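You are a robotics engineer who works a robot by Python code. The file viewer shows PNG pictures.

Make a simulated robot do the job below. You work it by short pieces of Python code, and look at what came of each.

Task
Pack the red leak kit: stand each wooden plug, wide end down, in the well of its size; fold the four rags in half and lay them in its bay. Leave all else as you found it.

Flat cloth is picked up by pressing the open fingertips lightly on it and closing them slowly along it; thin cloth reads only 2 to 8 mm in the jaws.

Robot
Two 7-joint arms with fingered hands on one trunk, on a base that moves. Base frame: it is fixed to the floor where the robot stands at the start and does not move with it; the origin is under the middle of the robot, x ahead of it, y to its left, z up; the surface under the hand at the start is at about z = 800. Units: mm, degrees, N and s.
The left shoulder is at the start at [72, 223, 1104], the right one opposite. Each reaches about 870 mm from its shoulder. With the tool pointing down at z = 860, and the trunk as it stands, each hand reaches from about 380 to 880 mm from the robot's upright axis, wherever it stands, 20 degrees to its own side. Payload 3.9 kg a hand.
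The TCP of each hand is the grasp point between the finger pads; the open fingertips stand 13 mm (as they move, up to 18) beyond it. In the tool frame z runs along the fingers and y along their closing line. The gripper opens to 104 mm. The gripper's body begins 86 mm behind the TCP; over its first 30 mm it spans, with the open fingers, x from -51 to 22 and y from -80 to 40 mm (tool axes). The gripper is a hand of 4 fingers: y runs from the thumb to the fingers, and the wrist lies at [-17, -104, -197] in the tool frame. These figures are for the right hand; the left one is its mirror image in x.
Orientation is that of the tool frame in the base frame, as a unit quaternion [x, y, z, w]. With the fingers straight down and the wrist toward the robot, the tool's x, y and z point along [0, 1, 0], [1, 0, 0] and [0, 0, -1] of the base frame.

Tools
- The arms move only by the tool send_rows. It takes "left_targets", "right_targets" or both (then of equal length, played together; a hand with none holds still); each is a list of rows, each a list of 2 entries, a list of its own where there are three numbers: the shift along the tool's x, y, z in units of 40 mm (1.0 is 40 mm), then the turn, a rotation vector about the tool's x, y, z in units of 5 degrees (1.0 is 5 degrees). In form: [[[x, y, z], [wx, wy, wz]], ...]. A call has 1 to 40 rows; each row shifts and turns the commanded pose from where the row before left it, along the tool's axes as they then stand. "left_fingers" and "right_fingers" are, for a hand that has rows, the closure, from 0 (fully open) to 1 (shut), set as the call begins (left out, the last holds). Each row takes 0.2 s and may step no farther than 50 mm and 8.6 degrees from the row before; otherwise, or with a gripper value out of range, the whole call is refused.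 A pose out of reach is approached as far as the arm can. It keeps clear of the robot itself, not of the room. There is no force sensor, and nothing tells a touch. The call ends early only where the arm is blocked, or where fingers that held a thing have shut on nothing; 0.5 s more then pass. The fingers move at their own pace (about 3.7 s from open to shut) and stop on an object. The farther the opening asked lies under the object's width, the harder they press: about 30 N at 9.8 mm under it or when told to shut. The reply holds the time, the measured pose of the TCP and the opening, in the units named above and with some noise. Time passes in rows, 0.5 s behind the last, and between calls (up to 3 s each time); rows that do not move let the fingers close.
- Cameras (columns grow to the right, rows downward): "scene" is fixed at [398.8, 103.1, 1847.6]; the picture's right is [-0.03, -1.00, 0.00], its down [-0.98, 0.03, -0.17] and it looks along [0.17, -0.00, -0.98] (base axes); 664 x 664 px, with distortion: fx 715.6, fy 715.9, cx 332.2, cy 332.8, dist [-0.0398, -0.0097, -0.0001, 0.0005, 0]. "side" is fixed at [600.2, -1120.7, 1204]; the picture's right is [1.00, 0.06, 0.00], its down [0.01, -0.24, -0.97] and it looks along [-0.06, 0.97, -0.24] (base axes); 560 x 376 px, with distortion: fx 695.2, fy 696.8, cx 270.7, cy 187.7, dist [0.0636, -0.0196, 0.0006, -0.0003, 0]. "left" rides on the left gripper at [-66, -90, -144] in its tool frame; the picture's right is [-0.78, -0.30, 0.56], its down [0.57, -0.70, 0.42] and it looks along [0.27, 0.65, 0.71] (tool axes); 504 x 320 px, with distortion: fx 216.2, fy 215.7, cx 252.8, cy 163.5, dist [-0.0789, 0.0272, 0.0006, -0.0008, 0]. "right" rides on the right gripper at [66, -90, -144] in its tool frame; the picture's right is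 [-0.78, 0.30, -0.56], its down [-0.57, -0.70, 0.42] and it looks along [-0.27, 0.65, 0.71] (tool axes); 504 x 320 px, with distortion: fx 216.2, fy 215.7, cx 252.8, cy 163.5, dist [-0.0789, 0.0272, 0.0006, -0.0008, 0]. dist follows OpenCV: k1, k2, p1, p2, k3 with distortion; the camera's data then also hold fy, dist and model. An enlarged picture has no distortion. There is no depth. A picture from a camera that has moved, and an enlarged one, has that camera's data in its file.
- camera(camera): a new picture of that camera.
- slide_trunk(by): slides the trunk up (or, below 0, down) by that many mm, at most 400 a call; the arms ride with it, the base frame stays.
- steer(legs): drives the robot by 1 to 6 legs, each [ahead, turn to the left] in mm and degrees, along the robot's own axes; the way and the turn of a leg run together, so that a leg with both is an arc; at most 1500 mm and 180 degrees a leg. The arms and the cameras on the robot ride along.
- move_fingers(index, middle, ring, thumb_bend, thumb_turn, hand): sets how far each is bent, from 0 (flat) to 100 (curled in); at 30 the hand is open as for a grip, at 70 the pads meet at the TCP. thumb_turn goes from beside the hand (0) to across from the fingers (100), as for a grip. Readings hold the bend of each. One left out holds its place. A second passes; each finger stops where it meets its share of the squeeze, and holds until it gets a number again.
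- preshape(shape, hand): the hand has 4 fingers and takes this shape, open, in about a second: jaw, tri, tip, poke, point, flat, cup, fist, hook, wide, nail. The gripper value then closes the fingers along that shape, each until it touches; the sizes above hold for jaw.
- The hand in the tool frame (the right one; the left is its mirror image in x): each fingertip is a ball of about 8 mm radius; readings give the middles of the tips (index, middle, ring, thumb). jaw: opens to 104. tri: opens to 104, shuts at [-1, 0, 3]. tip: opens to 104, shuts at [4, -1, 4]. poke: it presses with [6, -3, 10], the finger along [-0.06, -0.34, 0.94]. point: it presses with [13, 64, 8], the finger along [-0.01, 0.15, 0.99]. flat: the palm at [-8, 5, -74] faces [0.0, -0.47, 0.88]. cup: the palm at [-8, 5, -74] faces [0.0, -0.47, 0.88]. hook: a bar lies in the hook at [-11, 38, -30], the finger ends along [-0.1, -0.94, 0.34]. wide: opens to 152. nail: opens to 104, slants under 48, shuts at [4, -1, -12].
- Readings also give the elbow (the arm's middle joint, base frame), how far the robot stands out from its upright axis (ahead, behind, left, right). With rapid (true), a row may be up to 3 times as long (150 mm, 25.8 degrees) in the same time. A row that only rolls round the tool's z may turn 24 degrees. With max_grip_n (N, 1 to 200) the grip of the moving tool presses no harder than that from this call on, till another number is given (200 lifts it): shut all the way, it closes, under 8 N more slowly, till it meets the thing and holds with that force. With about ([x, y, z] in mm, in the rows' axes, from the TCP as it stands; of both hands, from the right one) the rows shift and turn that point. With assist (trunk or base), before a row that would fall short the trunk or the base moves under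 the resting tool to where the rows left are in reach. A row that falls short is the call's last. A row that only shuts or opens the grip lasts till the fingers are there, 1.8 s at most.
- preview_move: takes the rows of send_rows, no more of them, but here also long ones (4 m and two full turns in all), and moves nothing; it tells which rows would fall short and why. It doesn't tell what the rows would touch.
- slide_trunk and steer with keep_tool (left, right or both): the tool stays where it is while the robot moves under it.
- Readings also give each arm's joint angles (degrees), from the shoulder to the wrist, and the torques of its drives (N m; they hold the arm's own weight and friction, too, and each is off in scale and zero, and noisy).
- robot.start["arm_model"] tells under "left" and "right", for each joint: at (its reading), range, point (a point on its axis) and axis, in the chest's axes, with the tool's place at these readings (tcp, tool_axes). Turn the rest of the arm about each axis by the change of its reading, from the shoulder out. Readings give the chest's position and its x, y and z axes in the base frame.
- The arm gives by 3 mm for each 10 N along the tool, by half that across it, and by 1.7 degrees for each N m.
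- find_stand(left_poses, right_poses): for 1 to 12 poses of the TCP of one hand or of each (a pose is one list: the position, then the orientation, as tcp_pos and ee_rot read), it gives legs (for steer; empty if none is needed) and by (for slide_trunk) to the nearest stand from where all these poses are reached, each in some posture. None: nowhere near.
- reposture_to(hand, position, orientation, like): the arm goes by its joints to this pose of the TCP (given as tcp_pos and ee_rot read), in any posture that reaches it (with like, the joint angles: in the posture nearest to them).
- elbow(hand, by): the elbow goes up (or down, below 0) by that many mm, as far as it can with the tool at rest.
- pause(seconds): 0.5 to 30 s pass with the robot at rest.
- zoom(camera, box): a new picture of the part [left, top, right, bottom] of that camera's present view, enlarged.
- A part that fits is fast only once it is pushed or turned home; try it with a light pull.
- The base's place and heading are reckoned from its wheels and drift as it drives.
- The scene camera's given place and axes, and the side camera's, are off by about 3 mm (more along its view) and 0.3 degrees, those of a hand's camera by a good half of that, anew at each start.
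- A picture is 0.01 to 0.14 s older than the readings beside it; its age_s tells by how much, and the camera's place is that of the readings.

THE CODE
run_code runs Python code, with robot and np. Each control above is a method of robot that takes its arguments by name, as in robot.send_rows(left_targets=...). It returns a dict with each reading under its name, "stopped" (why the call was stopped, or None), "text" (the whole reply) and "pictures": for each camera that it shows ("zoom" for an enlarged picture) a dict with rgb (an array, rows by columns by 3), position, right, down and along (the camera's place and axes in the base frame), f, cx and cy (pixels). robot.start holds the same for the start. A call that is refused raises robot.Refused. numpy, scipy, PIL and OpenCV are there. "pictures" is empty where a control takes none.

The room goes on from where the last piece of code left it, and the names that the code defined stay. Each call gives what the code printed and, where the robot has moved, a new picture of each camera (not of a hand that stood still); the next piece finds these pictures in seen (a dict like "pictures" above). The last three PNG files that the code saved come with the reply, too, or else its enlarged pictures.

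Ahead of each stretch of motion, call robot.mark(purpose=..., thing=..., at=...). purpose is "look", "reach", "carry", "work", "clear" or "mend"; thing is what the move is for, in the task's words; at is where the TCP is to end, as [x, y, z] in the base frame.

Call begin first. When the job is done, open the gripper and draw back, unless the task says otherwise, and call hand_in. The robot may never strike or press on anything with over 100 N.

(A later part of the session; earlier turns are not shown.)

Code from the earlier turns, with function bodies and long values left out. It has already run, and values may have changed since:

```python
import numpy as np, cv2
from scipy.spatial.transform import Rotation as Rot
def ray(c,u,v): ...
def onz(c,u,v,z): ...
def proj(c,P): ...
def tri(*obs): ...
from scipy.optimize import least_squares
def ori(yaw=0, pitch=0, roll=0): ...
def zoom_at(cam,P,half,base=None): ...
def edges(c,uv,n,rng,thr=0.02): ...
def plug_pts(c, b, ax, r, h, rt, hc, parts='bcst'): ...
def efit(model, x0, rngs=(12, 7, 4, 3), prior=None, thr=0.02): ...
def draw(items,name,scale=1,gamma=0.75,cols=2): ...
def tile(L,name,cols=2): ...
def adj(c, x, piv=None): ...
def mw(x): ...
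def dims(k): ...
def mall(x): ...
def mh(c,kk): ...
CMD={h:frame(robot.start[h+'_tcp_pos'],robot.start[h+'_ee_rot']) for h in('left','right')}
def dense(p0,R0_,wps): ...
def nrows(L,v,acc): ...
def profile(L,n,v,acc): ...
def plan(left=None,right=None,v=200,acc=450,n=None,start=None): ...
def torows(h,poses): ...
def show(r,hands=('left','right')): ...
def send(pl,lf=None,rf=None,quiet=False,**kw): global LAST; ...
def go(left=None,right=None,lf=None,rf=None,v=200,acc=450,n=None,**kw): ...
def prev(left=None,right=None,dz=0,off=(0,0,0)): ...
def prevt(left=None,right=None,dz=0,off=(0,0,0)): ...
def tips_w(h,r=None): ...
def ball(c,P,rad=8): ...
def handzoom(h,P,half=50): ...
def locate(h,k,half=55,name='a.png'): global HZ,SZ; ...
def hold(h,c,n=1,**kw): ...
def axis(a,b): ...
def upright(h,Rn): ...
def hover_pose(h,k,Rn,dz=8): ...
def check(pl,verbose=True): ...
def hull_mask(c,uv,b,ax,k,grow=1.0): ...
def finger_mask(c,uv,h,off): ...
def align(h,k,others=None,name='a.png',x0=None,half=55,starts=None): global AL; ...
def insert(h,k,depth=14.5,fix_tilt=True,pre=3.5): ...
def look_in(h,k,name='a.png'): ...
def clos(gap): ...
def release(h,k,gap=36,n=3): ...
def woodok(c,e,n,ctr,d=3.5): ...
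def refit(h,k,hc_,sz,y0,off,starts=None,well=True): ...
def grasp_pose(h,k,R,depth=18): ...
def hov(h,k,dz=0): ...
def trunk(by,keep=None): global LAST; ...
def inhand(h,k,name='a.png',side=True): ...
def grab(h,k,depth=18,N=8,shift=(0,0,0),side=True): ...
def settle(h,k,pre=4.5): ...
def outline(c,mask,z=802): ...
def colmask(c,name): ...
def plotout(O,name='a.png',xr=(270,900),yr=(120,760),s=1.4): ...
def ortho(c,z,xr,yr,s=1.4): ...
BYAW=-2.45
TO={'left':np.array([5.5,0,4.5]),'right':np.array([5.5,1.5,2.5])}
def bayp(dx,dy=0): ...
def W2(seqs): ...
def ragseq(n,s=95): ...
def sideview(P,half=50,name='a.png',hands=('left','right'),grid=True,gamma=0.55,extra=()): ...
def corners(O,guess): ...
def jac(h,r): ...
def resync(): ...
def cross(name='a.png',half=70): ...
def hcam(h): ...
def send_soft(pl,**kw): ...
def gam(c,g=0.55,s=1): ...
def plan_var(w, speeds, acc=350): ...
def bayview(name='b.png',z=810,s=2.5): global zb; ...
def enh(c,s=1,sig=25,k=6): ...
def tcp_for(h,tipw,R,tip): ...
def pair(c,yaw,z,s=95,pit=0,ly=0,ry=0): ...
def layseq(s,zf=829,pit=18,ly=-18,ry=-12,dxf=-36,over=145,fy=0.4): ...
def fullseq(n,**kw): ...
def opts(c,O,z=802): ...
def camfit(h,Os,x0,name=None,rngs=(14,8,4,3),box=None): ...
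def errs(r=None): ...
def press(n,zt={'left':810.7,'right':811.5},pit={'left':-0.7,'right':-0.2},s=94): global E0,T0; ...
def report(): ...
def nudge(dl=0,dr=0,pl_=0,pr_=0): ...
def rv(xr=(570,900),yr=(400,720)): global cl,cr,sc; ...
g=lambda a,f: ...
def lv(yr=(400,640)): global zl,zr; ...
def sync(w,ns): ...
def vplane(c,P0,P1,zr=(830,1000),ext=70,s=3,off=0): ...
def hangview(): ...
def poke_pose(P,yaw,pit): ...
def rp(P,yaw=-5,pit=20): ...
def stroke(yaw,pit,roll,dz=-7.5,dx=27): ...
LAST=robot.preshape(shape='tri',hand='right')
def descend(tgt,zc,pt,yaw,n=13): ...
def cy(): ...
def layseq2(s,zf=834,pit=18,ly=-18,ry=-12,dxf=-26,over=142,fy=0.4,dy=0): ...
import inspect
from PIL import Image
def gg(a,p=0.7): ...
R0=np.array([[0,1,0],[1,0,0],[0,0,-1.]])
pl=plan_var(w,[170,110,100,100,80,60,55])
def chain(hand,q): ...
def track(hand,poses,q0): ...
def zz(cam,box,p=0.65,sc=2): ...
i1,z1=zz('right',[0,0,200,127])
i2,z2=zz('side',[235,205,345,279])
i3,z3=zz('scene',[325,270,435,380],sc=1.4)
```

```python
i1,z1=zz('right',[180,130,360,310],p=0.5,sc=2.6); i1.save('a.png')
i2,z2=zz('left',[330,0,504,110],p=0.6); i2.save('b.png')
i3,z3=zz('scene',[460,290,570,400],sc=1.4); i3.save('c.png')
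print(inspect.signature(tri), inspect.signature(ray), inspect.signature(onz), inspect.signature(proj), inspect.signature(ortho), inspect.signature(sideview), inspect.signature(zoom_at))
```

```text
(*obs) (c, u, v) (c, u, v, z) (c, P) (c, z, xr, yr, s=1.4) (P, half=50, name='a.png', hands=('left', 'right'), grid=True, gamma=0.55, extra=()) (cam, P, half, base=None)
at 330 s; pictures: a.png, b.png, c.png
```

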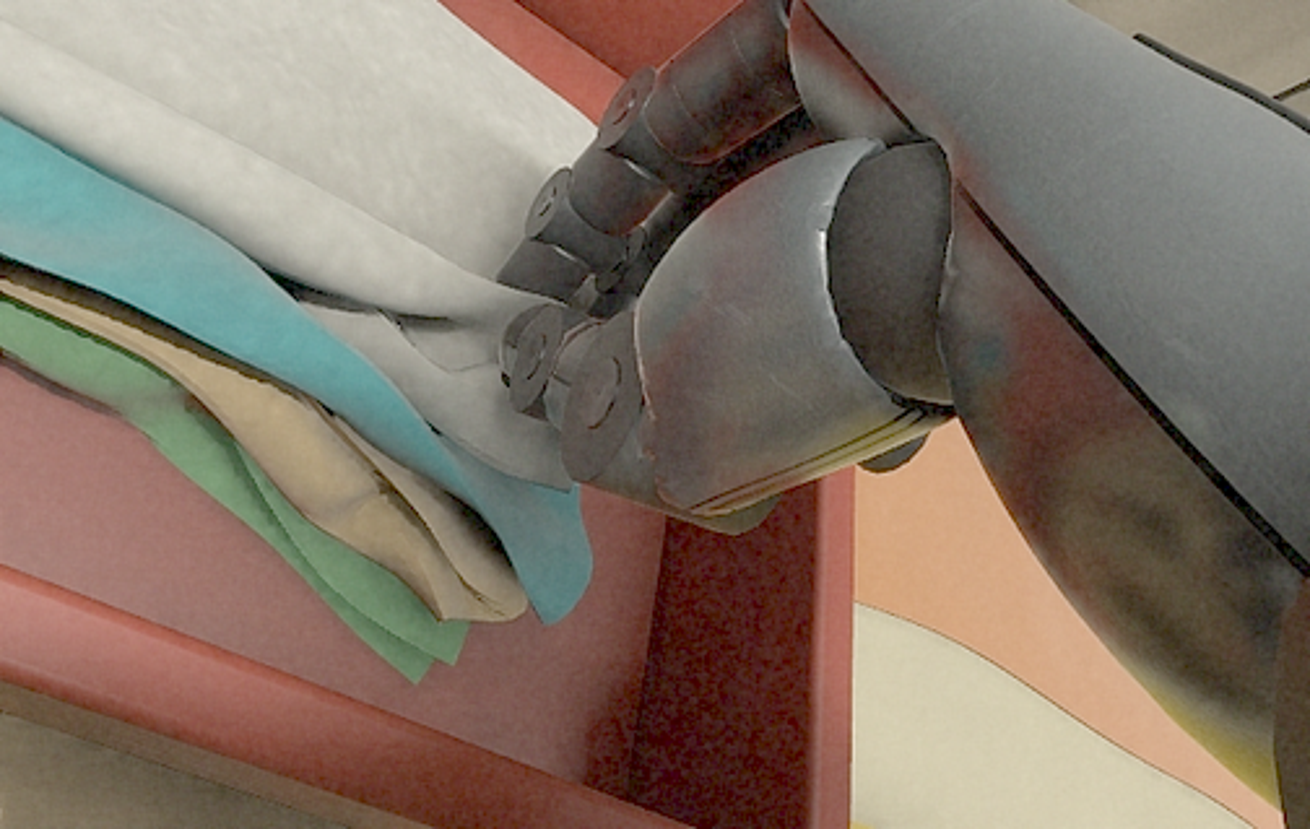

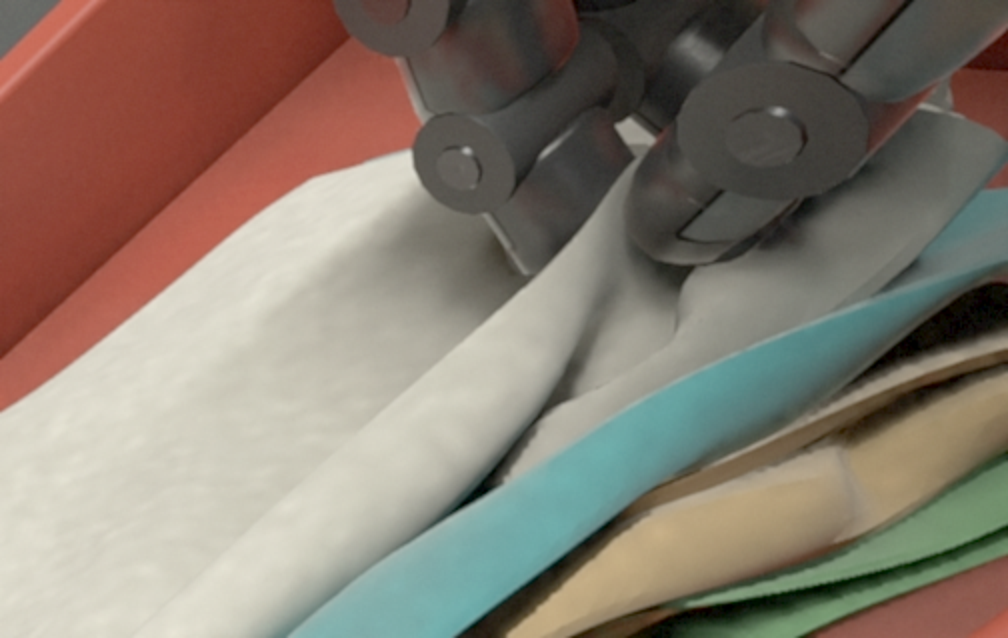

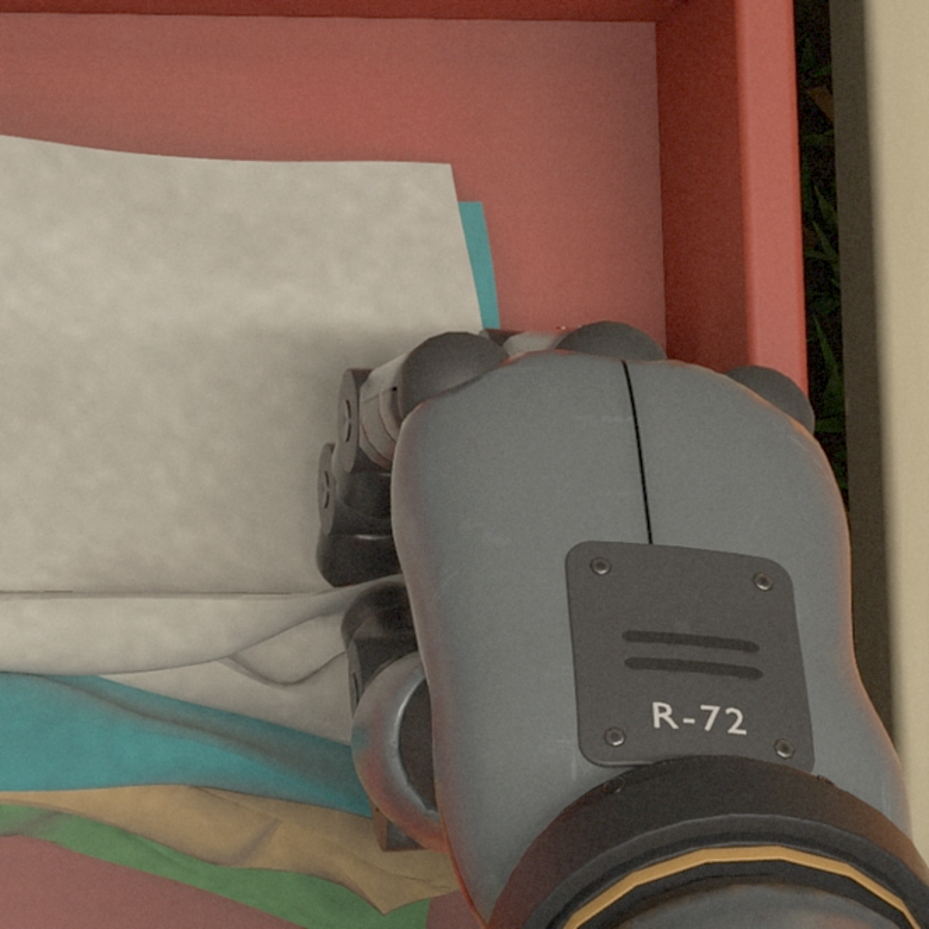

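```python
from scipy.interpolate import PchipInterpolator as PC
DLR=193.0
def cur_true(h): return CMD[h][0]+TO[h]
def keys(K,D=DLR,ly=-7.2,ry=-4.8):
    # K: rows (t, xL,yL,zL, xR,zR, pitch); start is the present command
    L=cur_true('left'); Rr=cur_true('right')
    p0=-Rot.from_matrix(CMD['left'][1]@R0.T).as_euler('ZYX',degrees=True)[1]
    D0=np.linalg.norm(L-Rr)
    A=np.array([[0,L[0],L[1],L[2],Rr[0],Rr[2],p0]]+[list(k) for k in K],float)
    T=A[-1,0]; n=int(round(T/0.2))
    t=np.r_[-0.4,A[:,0],T+0.4]; V=np.vstack([A[0,1:],A[:,1:],A[-1,1:]])
    F=PC(t,V,axis=0)
    out={'left':[],'right':[]}
    for i in range(1,n+1):
        v=F(T*i/n); d=D0+(D-D0)*min(1,i/3)
        yR=v[1]-np.sqrt(d*d-(v[0]-v[3])**2-(v[2]-v[4])**2)
        out['left'].append((np.array([v[0],v[1],v[2]])-TO['left'],ori(BYAW+ly,v[5])))
        out['right'].append((np.array([v[3],yR,v[4]])-TO['right'],ori(BYAW+ry,v[5])))
    return out
pl=keys([(0.6,540,46,876,534,871,4),(1.2,563,46,918,566,903,7),(1.8,595,46,953,600,920,9),(2.4,618,46,972,618,925,10)])
for a,b in zip(pl['left'],pl['right']): print(np.round(a[0]+TO['left']),np.round(b[0]+TO['right']))
if check(pl):
    robot.mark(purpose='mend', thing='white rag', at=[618,46,972])
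    r=send_soft(pl)
    i2,z2=zz('side',[225,130,375,290],p=0.55,sc=2.2); i2.save('b.png')
    bayview('a.png')
```

```text
[532.  46. 846.] [ 524. -147.  846.]
[535.  46. 861.] [ 528. -147.  858.]
[540.  46. 876.] [ 534. -147.  871.]
[546.  46. 890.] [ 542. -147.  882.]
[554.  46. 904.] [ 554. -147.  894.]
[563.  46. 918.] [ 566. -146.  903.]
[573.  46. 931.] [ 578. -146.  910.]
[585.  46. 943.] [ 590. -145.  916.]
[595.  46. 953.] [ 600. -144.  920.]
[605.  46. 962.] [ 608. -143.  922.]
[614.  46. 969.] [ 615. -142.  924.]
[618.  46. 972.] [ 618. -141.  925.]
left tcp [612.1  46.8 965.4] err [ 0.9  0.8 -2.1] rot [-0.2  0.5 -0.1] gap 3.8 q [83, 2, -73, 79, 32, -84, 85] elb [422, 431, 1104]
right tcp [ 612.1 -144.3  920.6] err [1.4 1.1 0.6] rot [-0.3  0.4 -0.1] gap 6.0 q [62, 109, -81, 102, -95, 24, -154] elb [164, -192, 1232]
t 332.6 chest [59.7, 306.6, 1140.9] stopped None
at 333 s; pictures: scene, right, left, side, b.png, a.png
```

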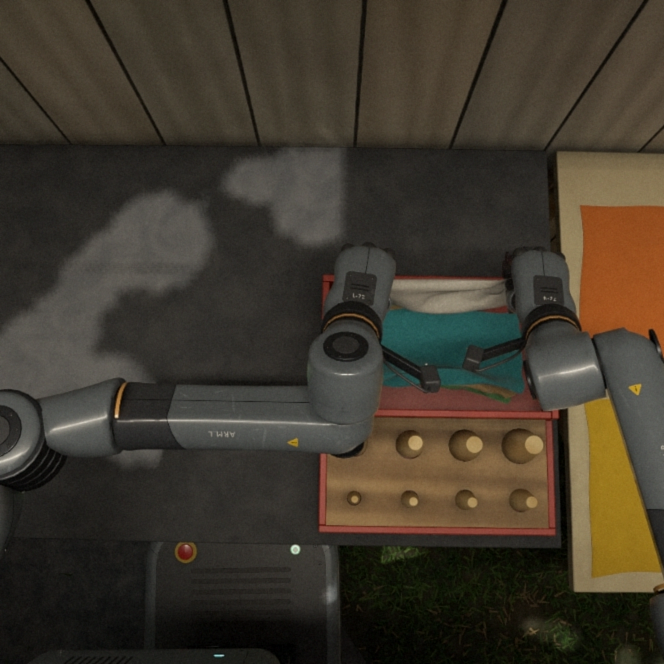

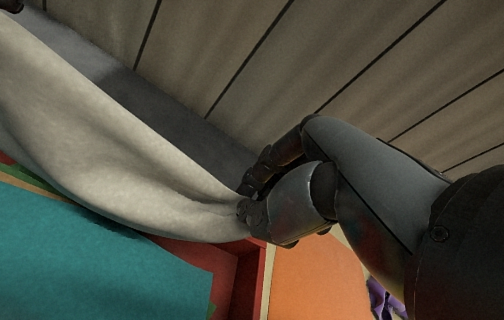

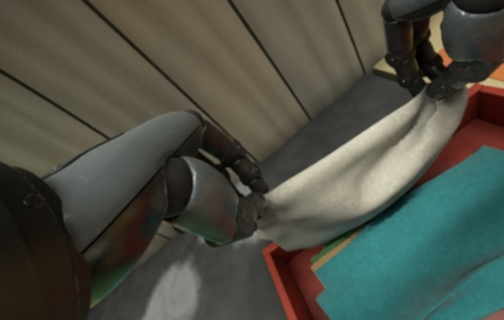

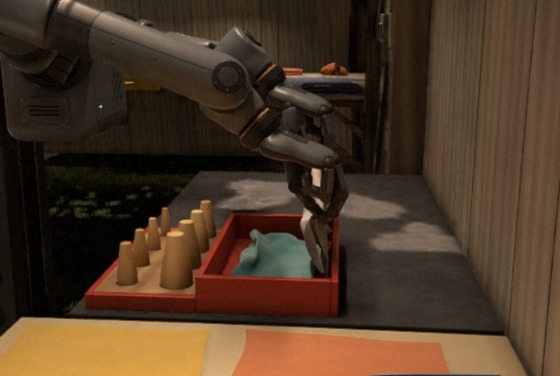

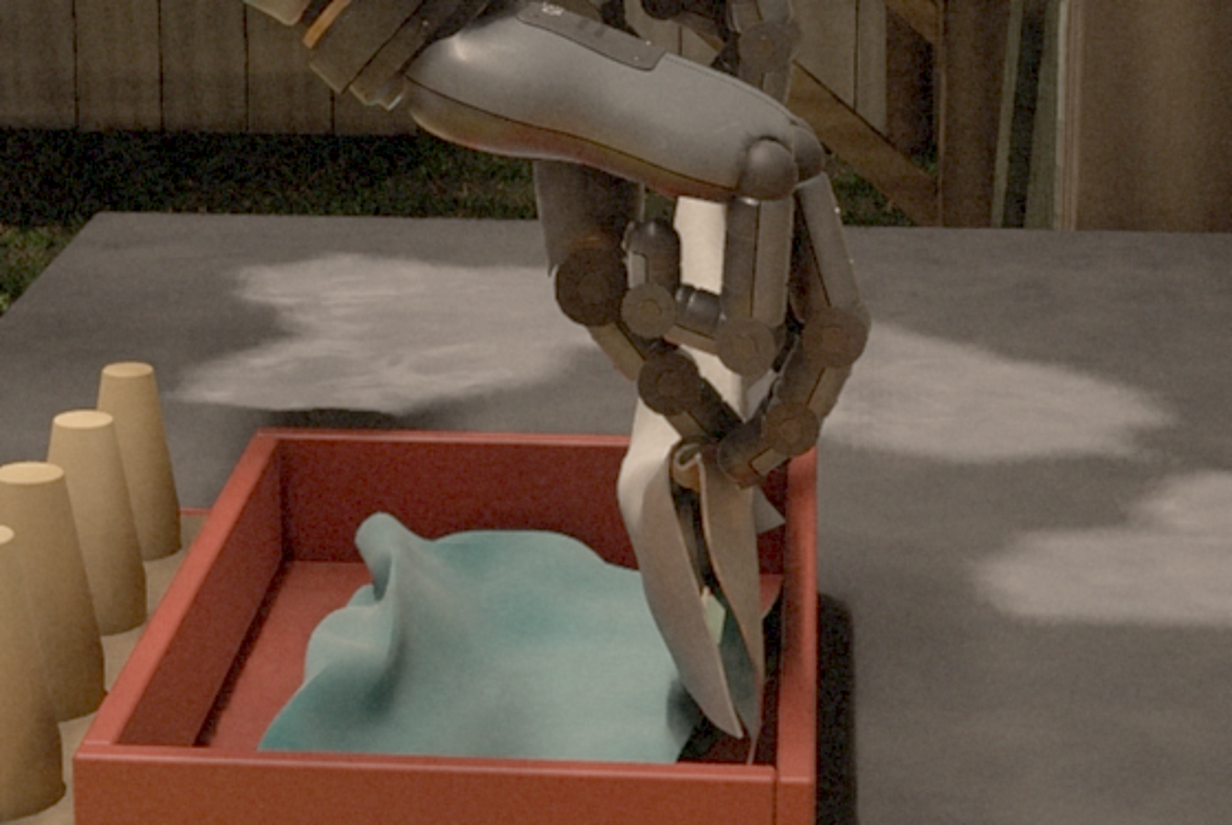

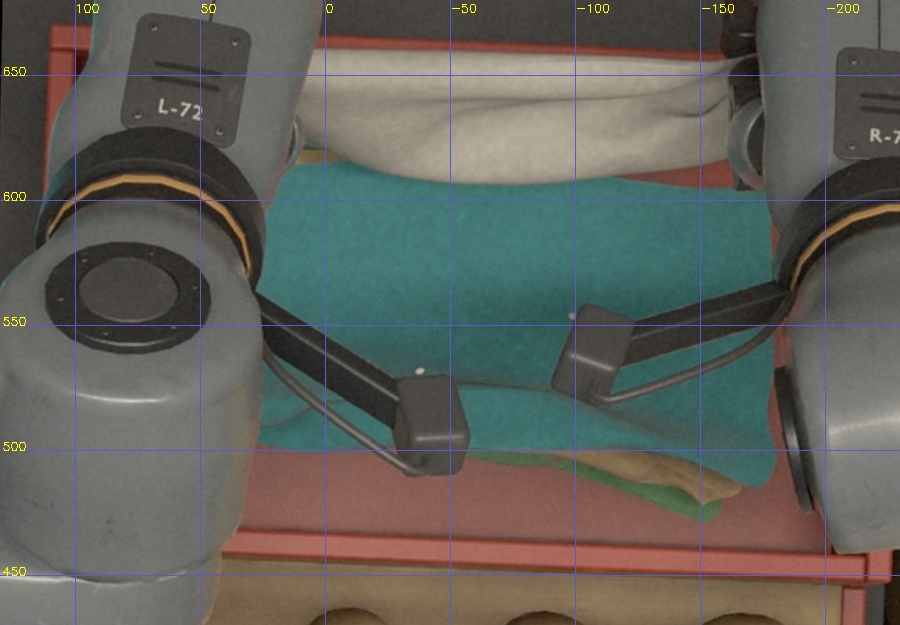

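```python
pl=keys([(0.8,594,46,960,598,913,10),(1.4,590,46,940,585,901,10),(2.0,594,46,921,580,896,10),(2.4,597,46,913,579,895,10)])
for a,b in zip(pl['left'],pl['right']): print(np.round(a[0]+TO['left']),np.round(b[0]+TO['right']))
if check(pl):
    robot.mark(purpose='mend', thing='white rag', at=[597,46,913])
    r=send_soft(pl)
    i2,z2=zz('side',[240,170,350,290],p=0.5,sc=2.2); i2.save('b.png')
    bayview('a.png')
```

```text
[615.  46. 971.] [ 616. -141.  924.]
[607.  46. 968.] [ 610. -141.  921.]
[599.  46. 964.] [ 604. -141.  917.]
[594.  46. 960.] [ 598. -141.  913.]
[592.  46. 954.] [ 593. -142.  909.]
[591.  46. 947.] [ 588. -142.  904.]
[590.  46. 940.] [ 585. -143.  901.]
[591.  46. 933.] [ 583. -144.  899.]
[592.  46. 927.] [ 581. -144.  897.]
[594.  46. 921.] [ 580. -145.  896.]
[596.  46. 916.] [ 579. -145.  895.]
[597.  46. 913.] [ 579. -145.  895.]
left tcp [590.2  46.8 906.8] err [ 0.   0.8 -1.7] rot [-0.1  0.4 -0.3] gap 4.0 q [78, 1, -79, 81, 28, -83, 90] elb [416, 434, 1076]
right tcp [ 572.9 -149.   890.9] err [1.2 0.5 0.9] rot [-0.1  0.4 -0.1] gap 6.0 q [58, 113, -83, 107, -101, 18, -149] elb [143, -191, 1240]
t 336.0 chest [59.6, 306.5, 1141.2] stopped None
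at 336 s; pictures: scene, right, left, side, b.png, a.png
```

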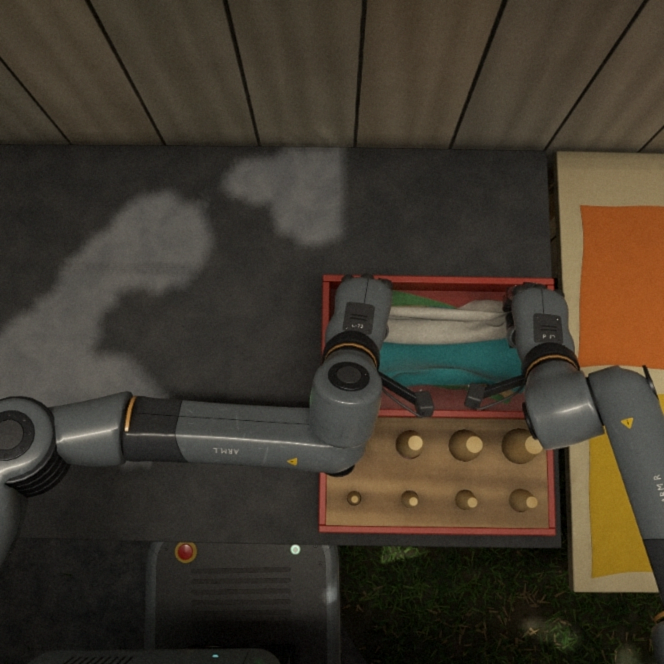

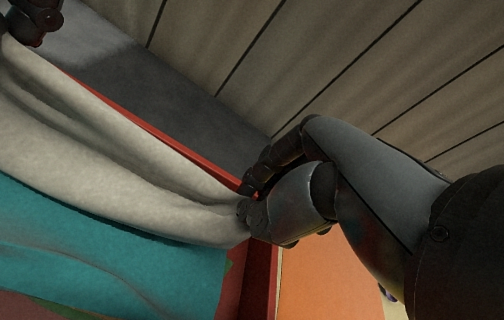

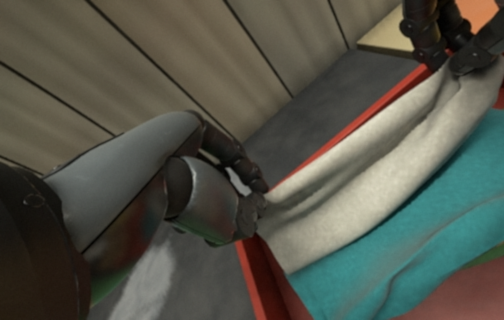

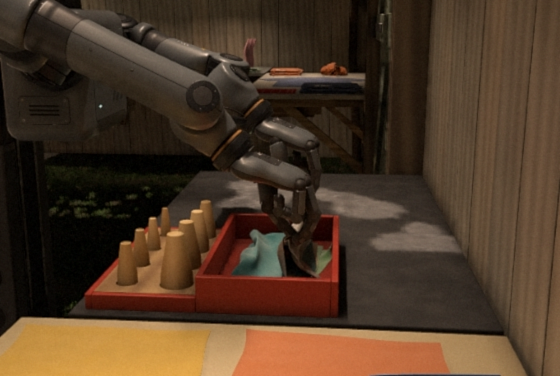

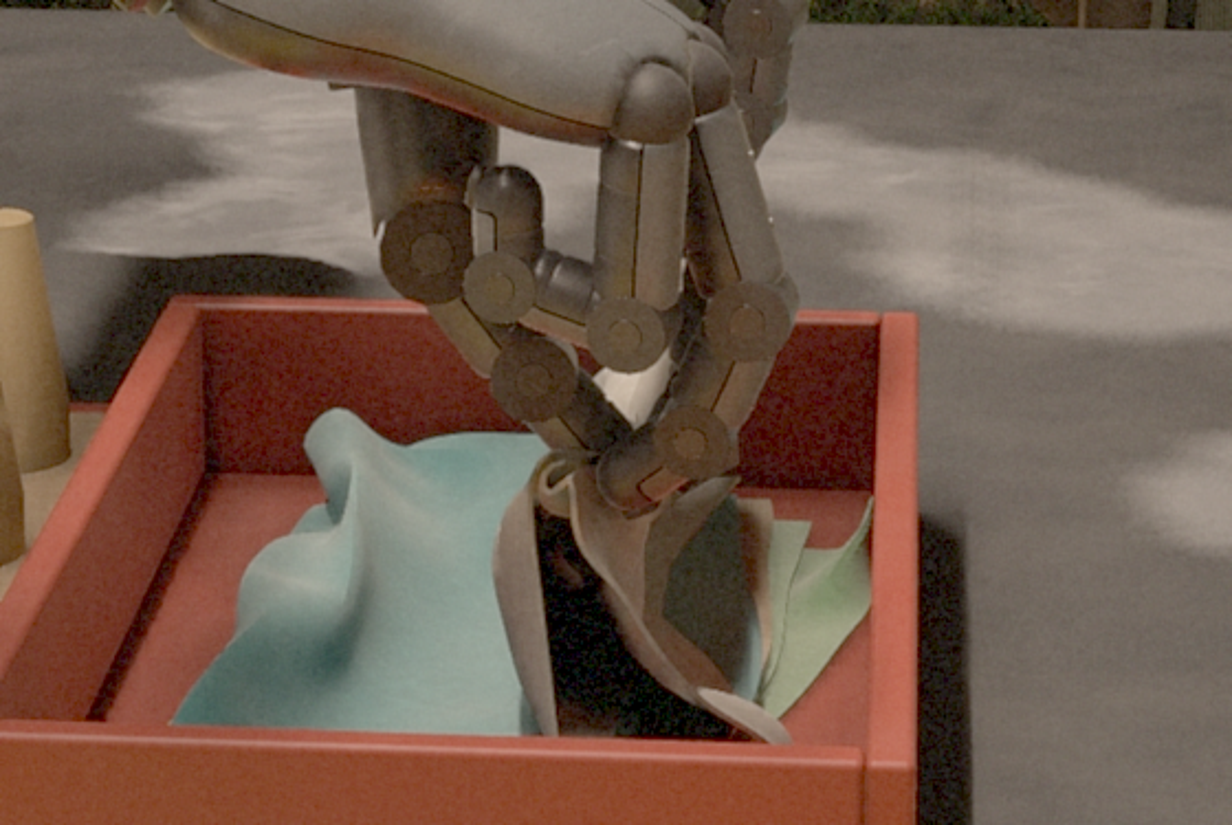

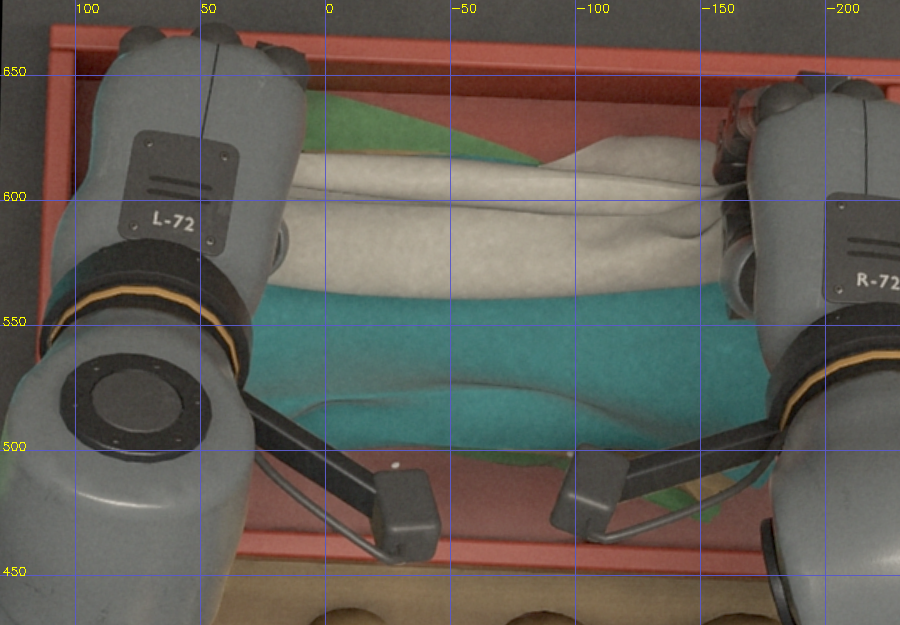

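```python
i1,z1=zz('right',[130,190,290,292],p=0.5,sc=2); i1.save('a.png')
i2,z2=zz('side',[275,232,335,282],p=0.4,sc=2.2); i2.save('b.png')
i3,z3=zz('left',[230,190,390,292],p=0.5,sc=2); i3.save('c.png')
```

```text
at 336 s; pictures: a.png, b.png, c.png
```

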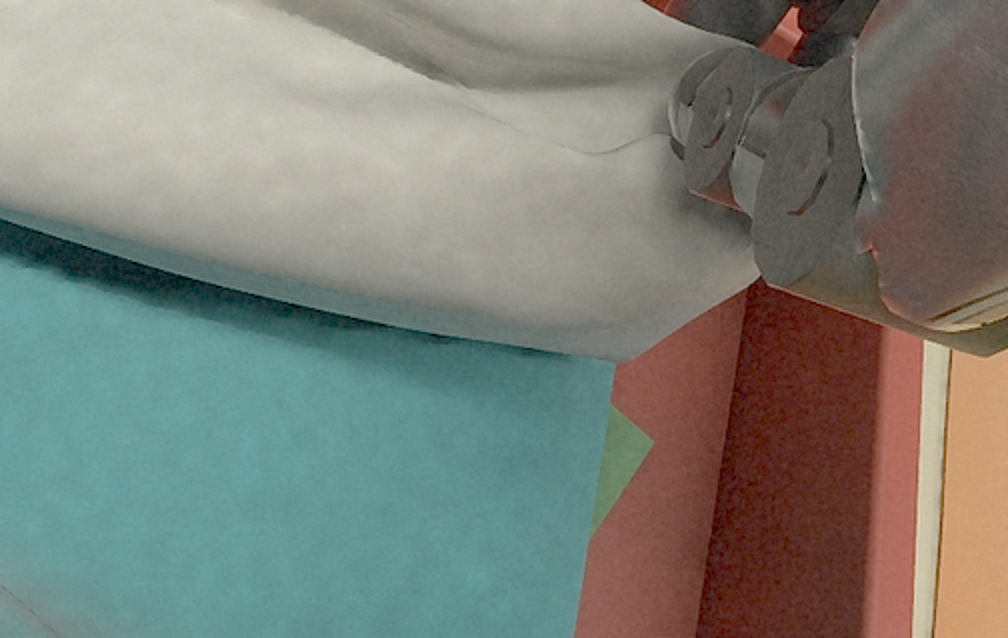

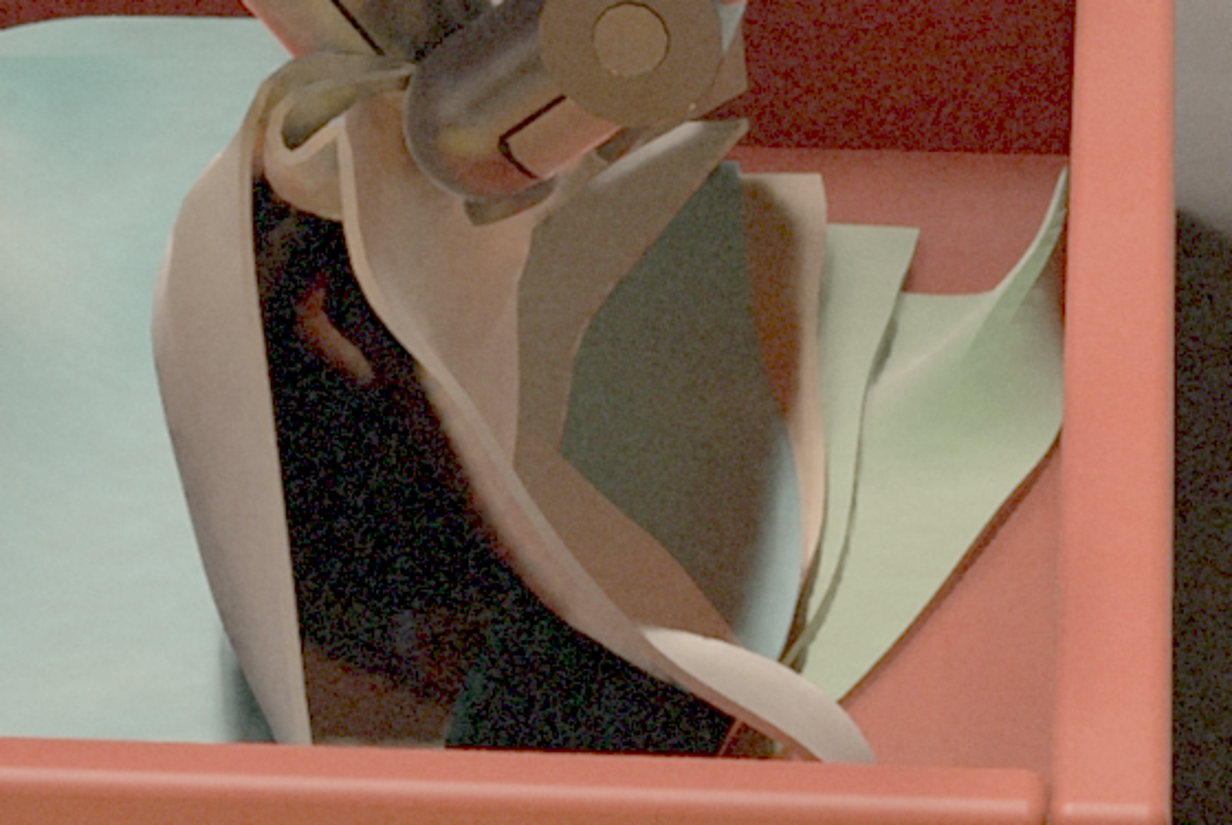

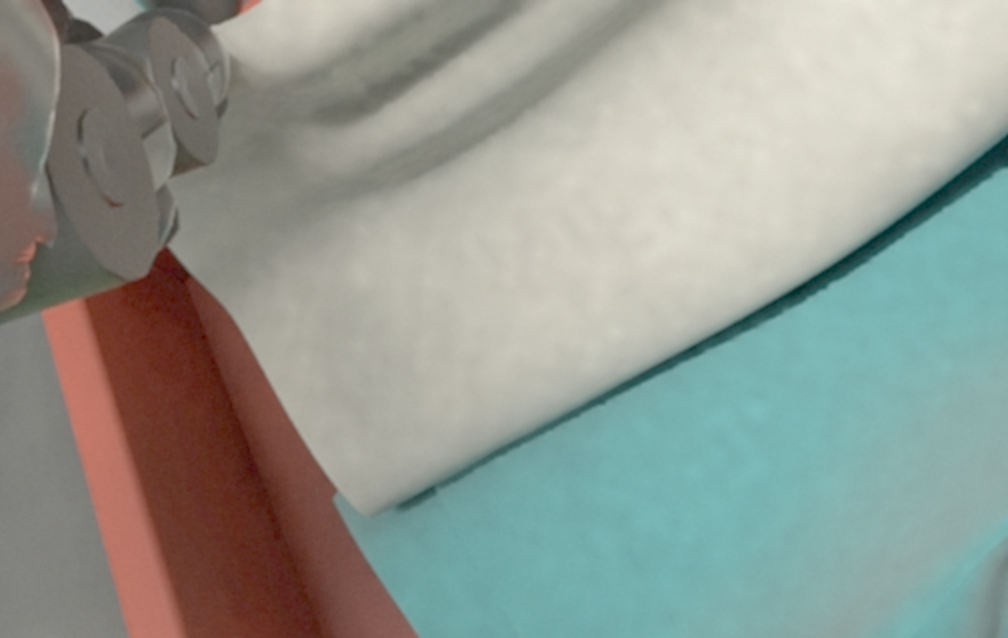

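```python
pl=keys([(0.6,576,46,896,554,882,8),(1.2,553,46,876,533,867,5),(1.8,539,46,857,521,853,3),(2.2,535,46,845,518,843,2)])
if check(pl):
    robot.mark(purpose='carry', thing='white rag', at=[535,46,845])
    r=send_soft(pl)
    i2,z2=zz('side',[225,195,345,285],p=0.5,sc=2.2); i2.save('b.png')
    bayview('a.png')
```

```text
left tcp [528.7  47.2 838.7] err [ 0.5  1.2 -1.8] rot [ 0.2  0.  -0.3] gap 4.0 q [72, -1, -83, 83, 30, -84, 94] elb [404, 432, 1046]
right tcp [ 511.7 -150.1  839. ] err [1.  0.3 1. ] rot [-0.3 -0.  -0. ] gap 6.0 q [53, 115, -86, 110, -98, 17, -152] elb [133, -189, 1244]
t 338.5 chest [59.7, 307.0, 1142.1] stopped None
at 339 s; pictures: scene, right, left, side, b.png, a.png
```

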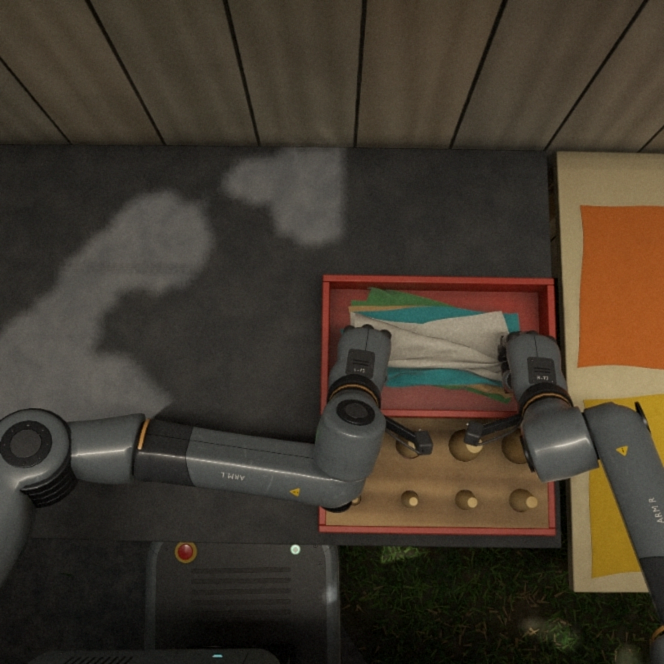

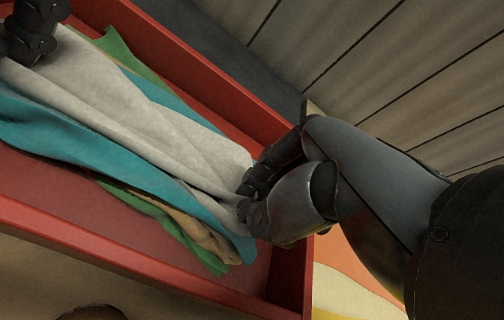

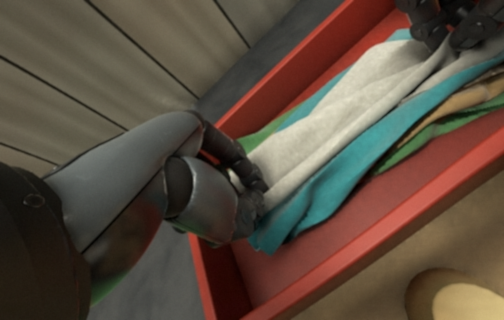

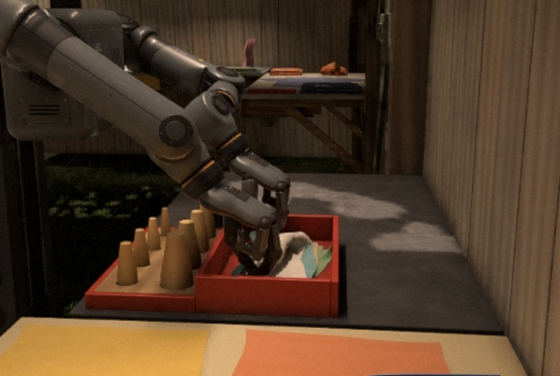

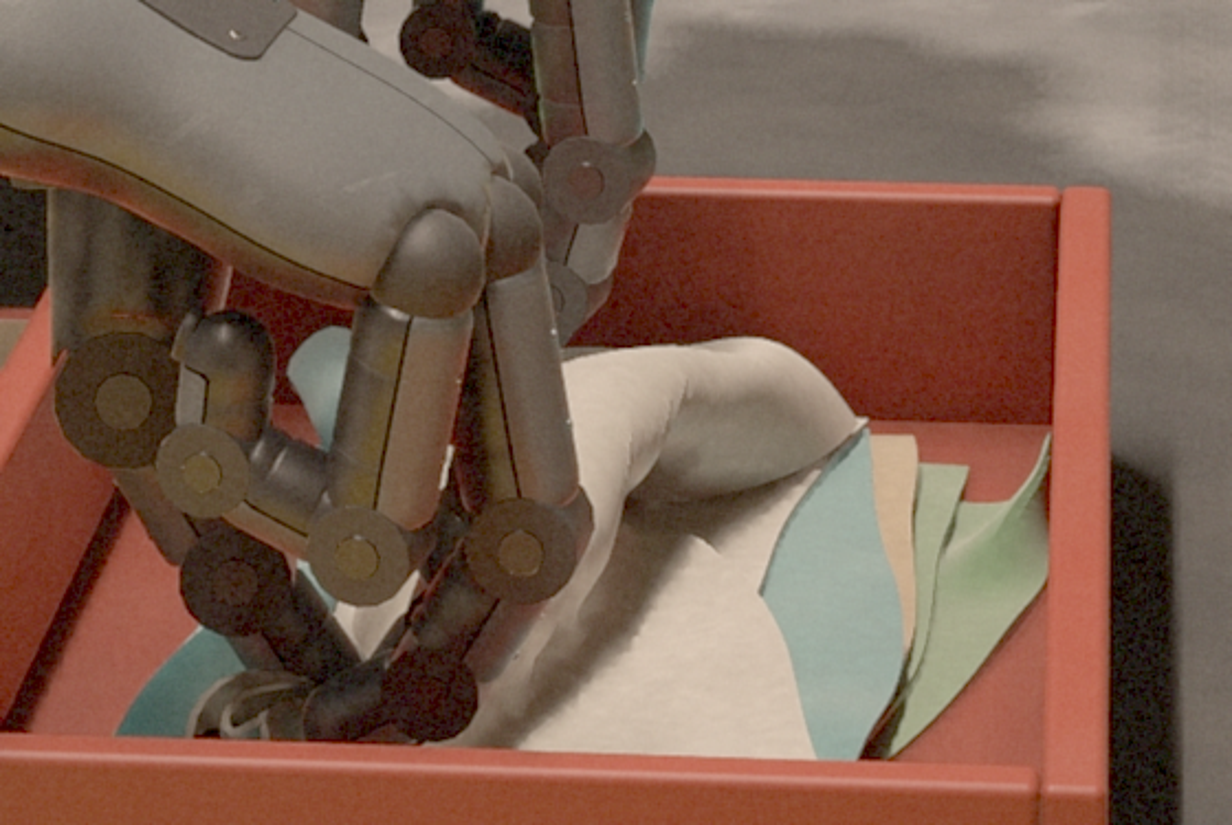

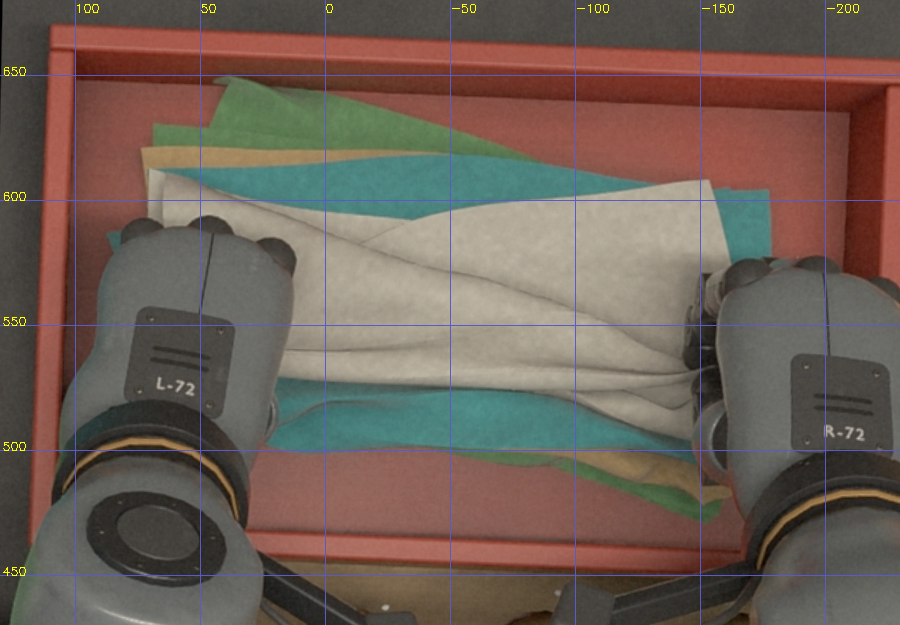

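```python
pl=keys([(0.6,542,46,878,532,872,4),(1.2,565,48,918,565,903,7),(1.8,597,53,953,598,921,9),(2.4,618,56,970,614,927,10),
         (3.0,614,55,956,612,926,10),(3.6,614,51,934,612,923,10),(4.2,619,47,913,611,916,10)])
if check(pl):
    robot.mark(purpose='mend', thing='white rag', at=[619,47,913])
    r=send_soft(pl)
    i2,z2=zz('side',[265,205,345,285],p=0.45,sc=2.2); i2.save('b.png')
    bayview('a.png')
```

```text
left tcp [612.8  47.5 906.2] err [ 0.6  0.5 -2.3] rot [-0.   0.5 -0. ] gap 4.0 q [79, 1, -78, 77, 29, -80, 88] elb [416, 432, 1080]
right tcp [ 605.4 -150.3  910.6] err [ 1.7 -0.3 -0.4] rot [-0.3  0.2  0.2] gap 6.0 q [57, 109, -78, 102, -95, 22, -155] elb [161, -193, 1232]
t 343.1 chest [59.9, 306.7, 1141.6] stopped None
at 344 s; pictures: scene, right, left, side, b.png, a.png
```

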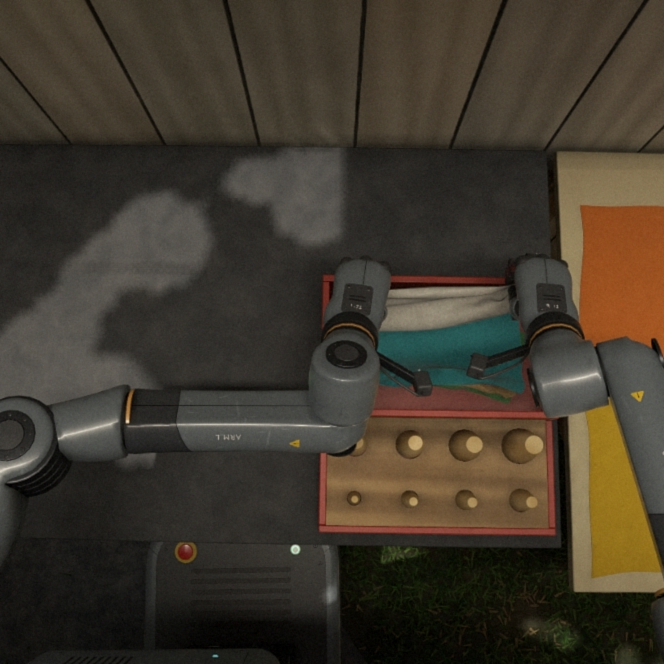

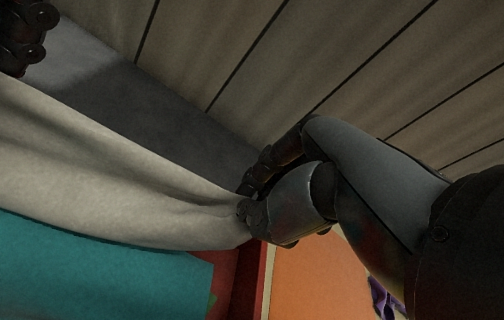

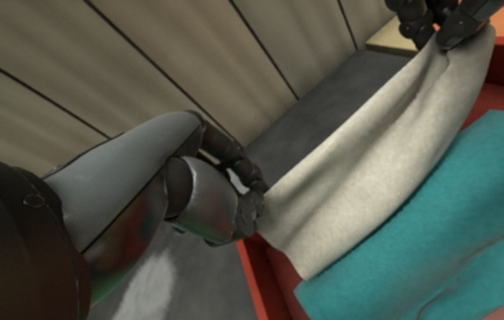

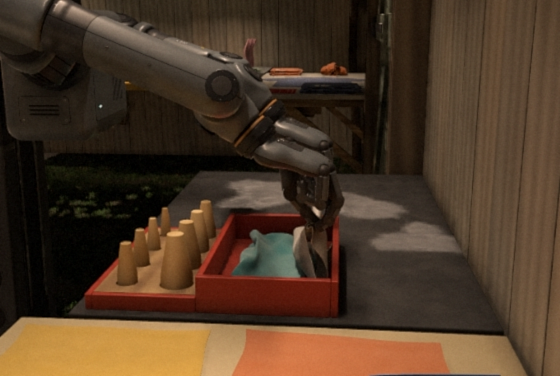

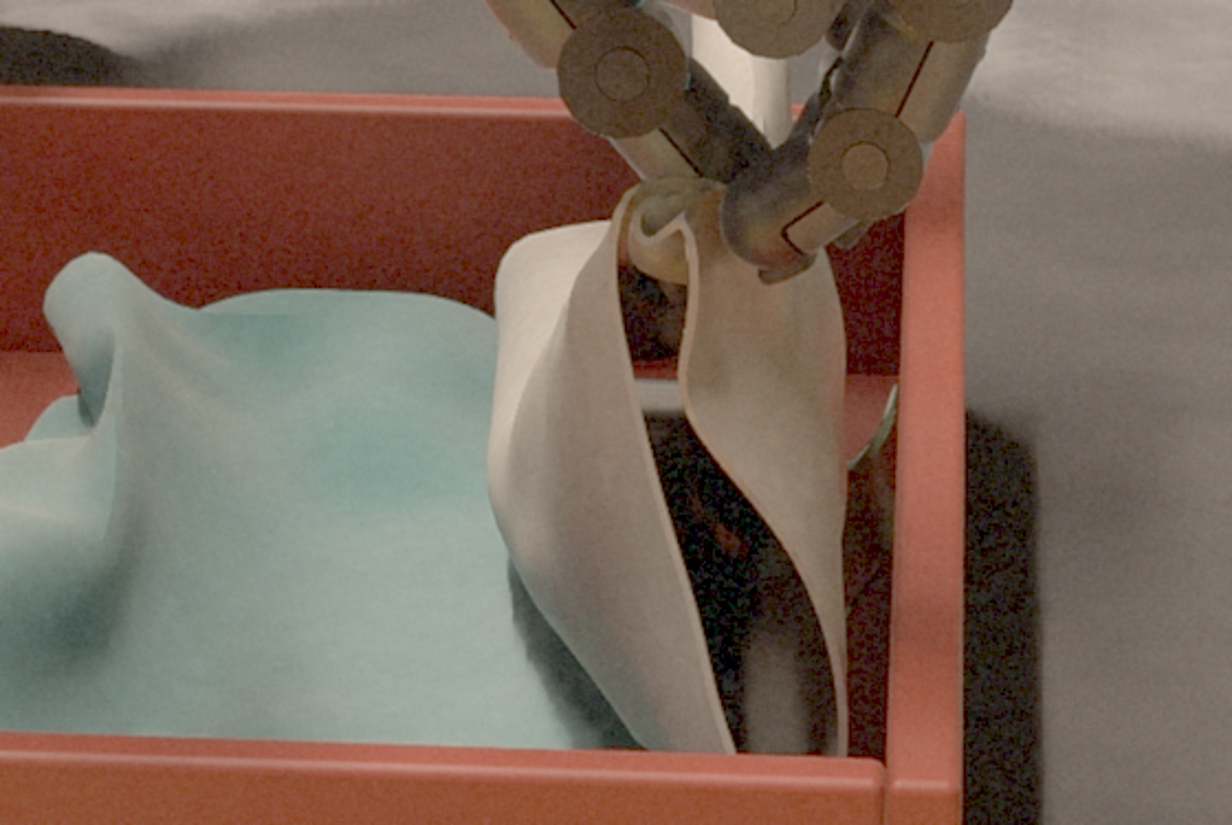

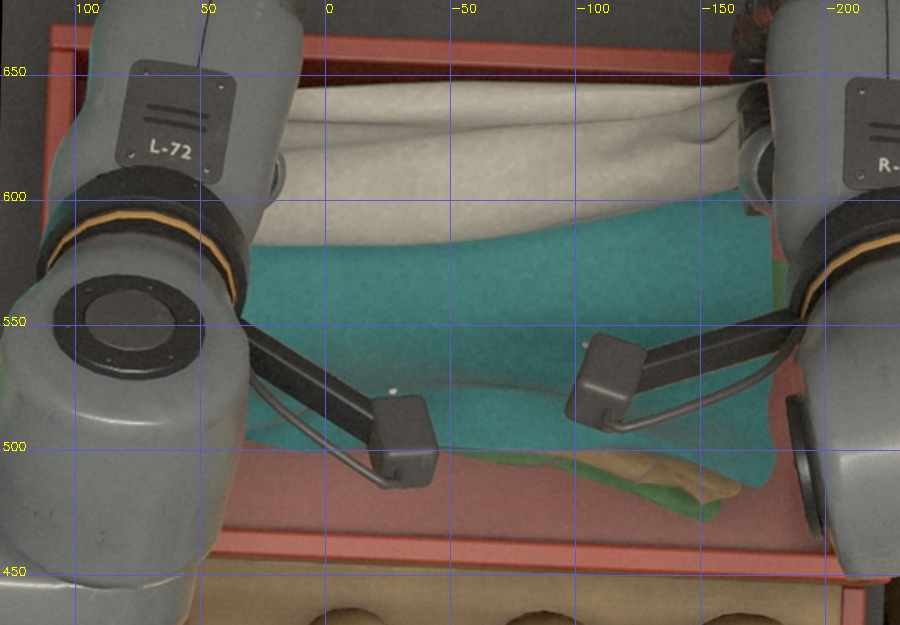

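```python
pl=keys([(0.6,601,46,898,597,899,9),(1.2,574,46,879,562,881,6),(1.8,557,46,860,540,862,3),(2.2,552,46,848,534,846,2)])
if check(pl):
    robot.mark(purpose='carry', thing='white rag', at=[552,46,848])
    r=send_soft(pl)
    i2,z2=zz('side',[225,195,345,285],p=0.5,sc=2.2); i2.save('b.png')
    bayview('a.png')
```

```text
left tcp [545.1  47.  841.8] err [-0.1  1.  -1.7] rot [ 0.  0. -0.] gap 4.0 q [72, -1, -82, 81, 30, -83, 92] elb [404, 431, 1047]
right tcp [ 527.5 -150.5  841.5] err [ 0.8 -0.2  0.5] rot [-0.1  0.3  0.3] gap 6.0 q [50, 113, -82, 108, -95, 18, -155] elb [143, -191, 1238]
t 346.2 chest [59.8, 306.8, 1141.7] stopped None
at 346 s; pictures: scene, right, left, side, b.png, a.png
```

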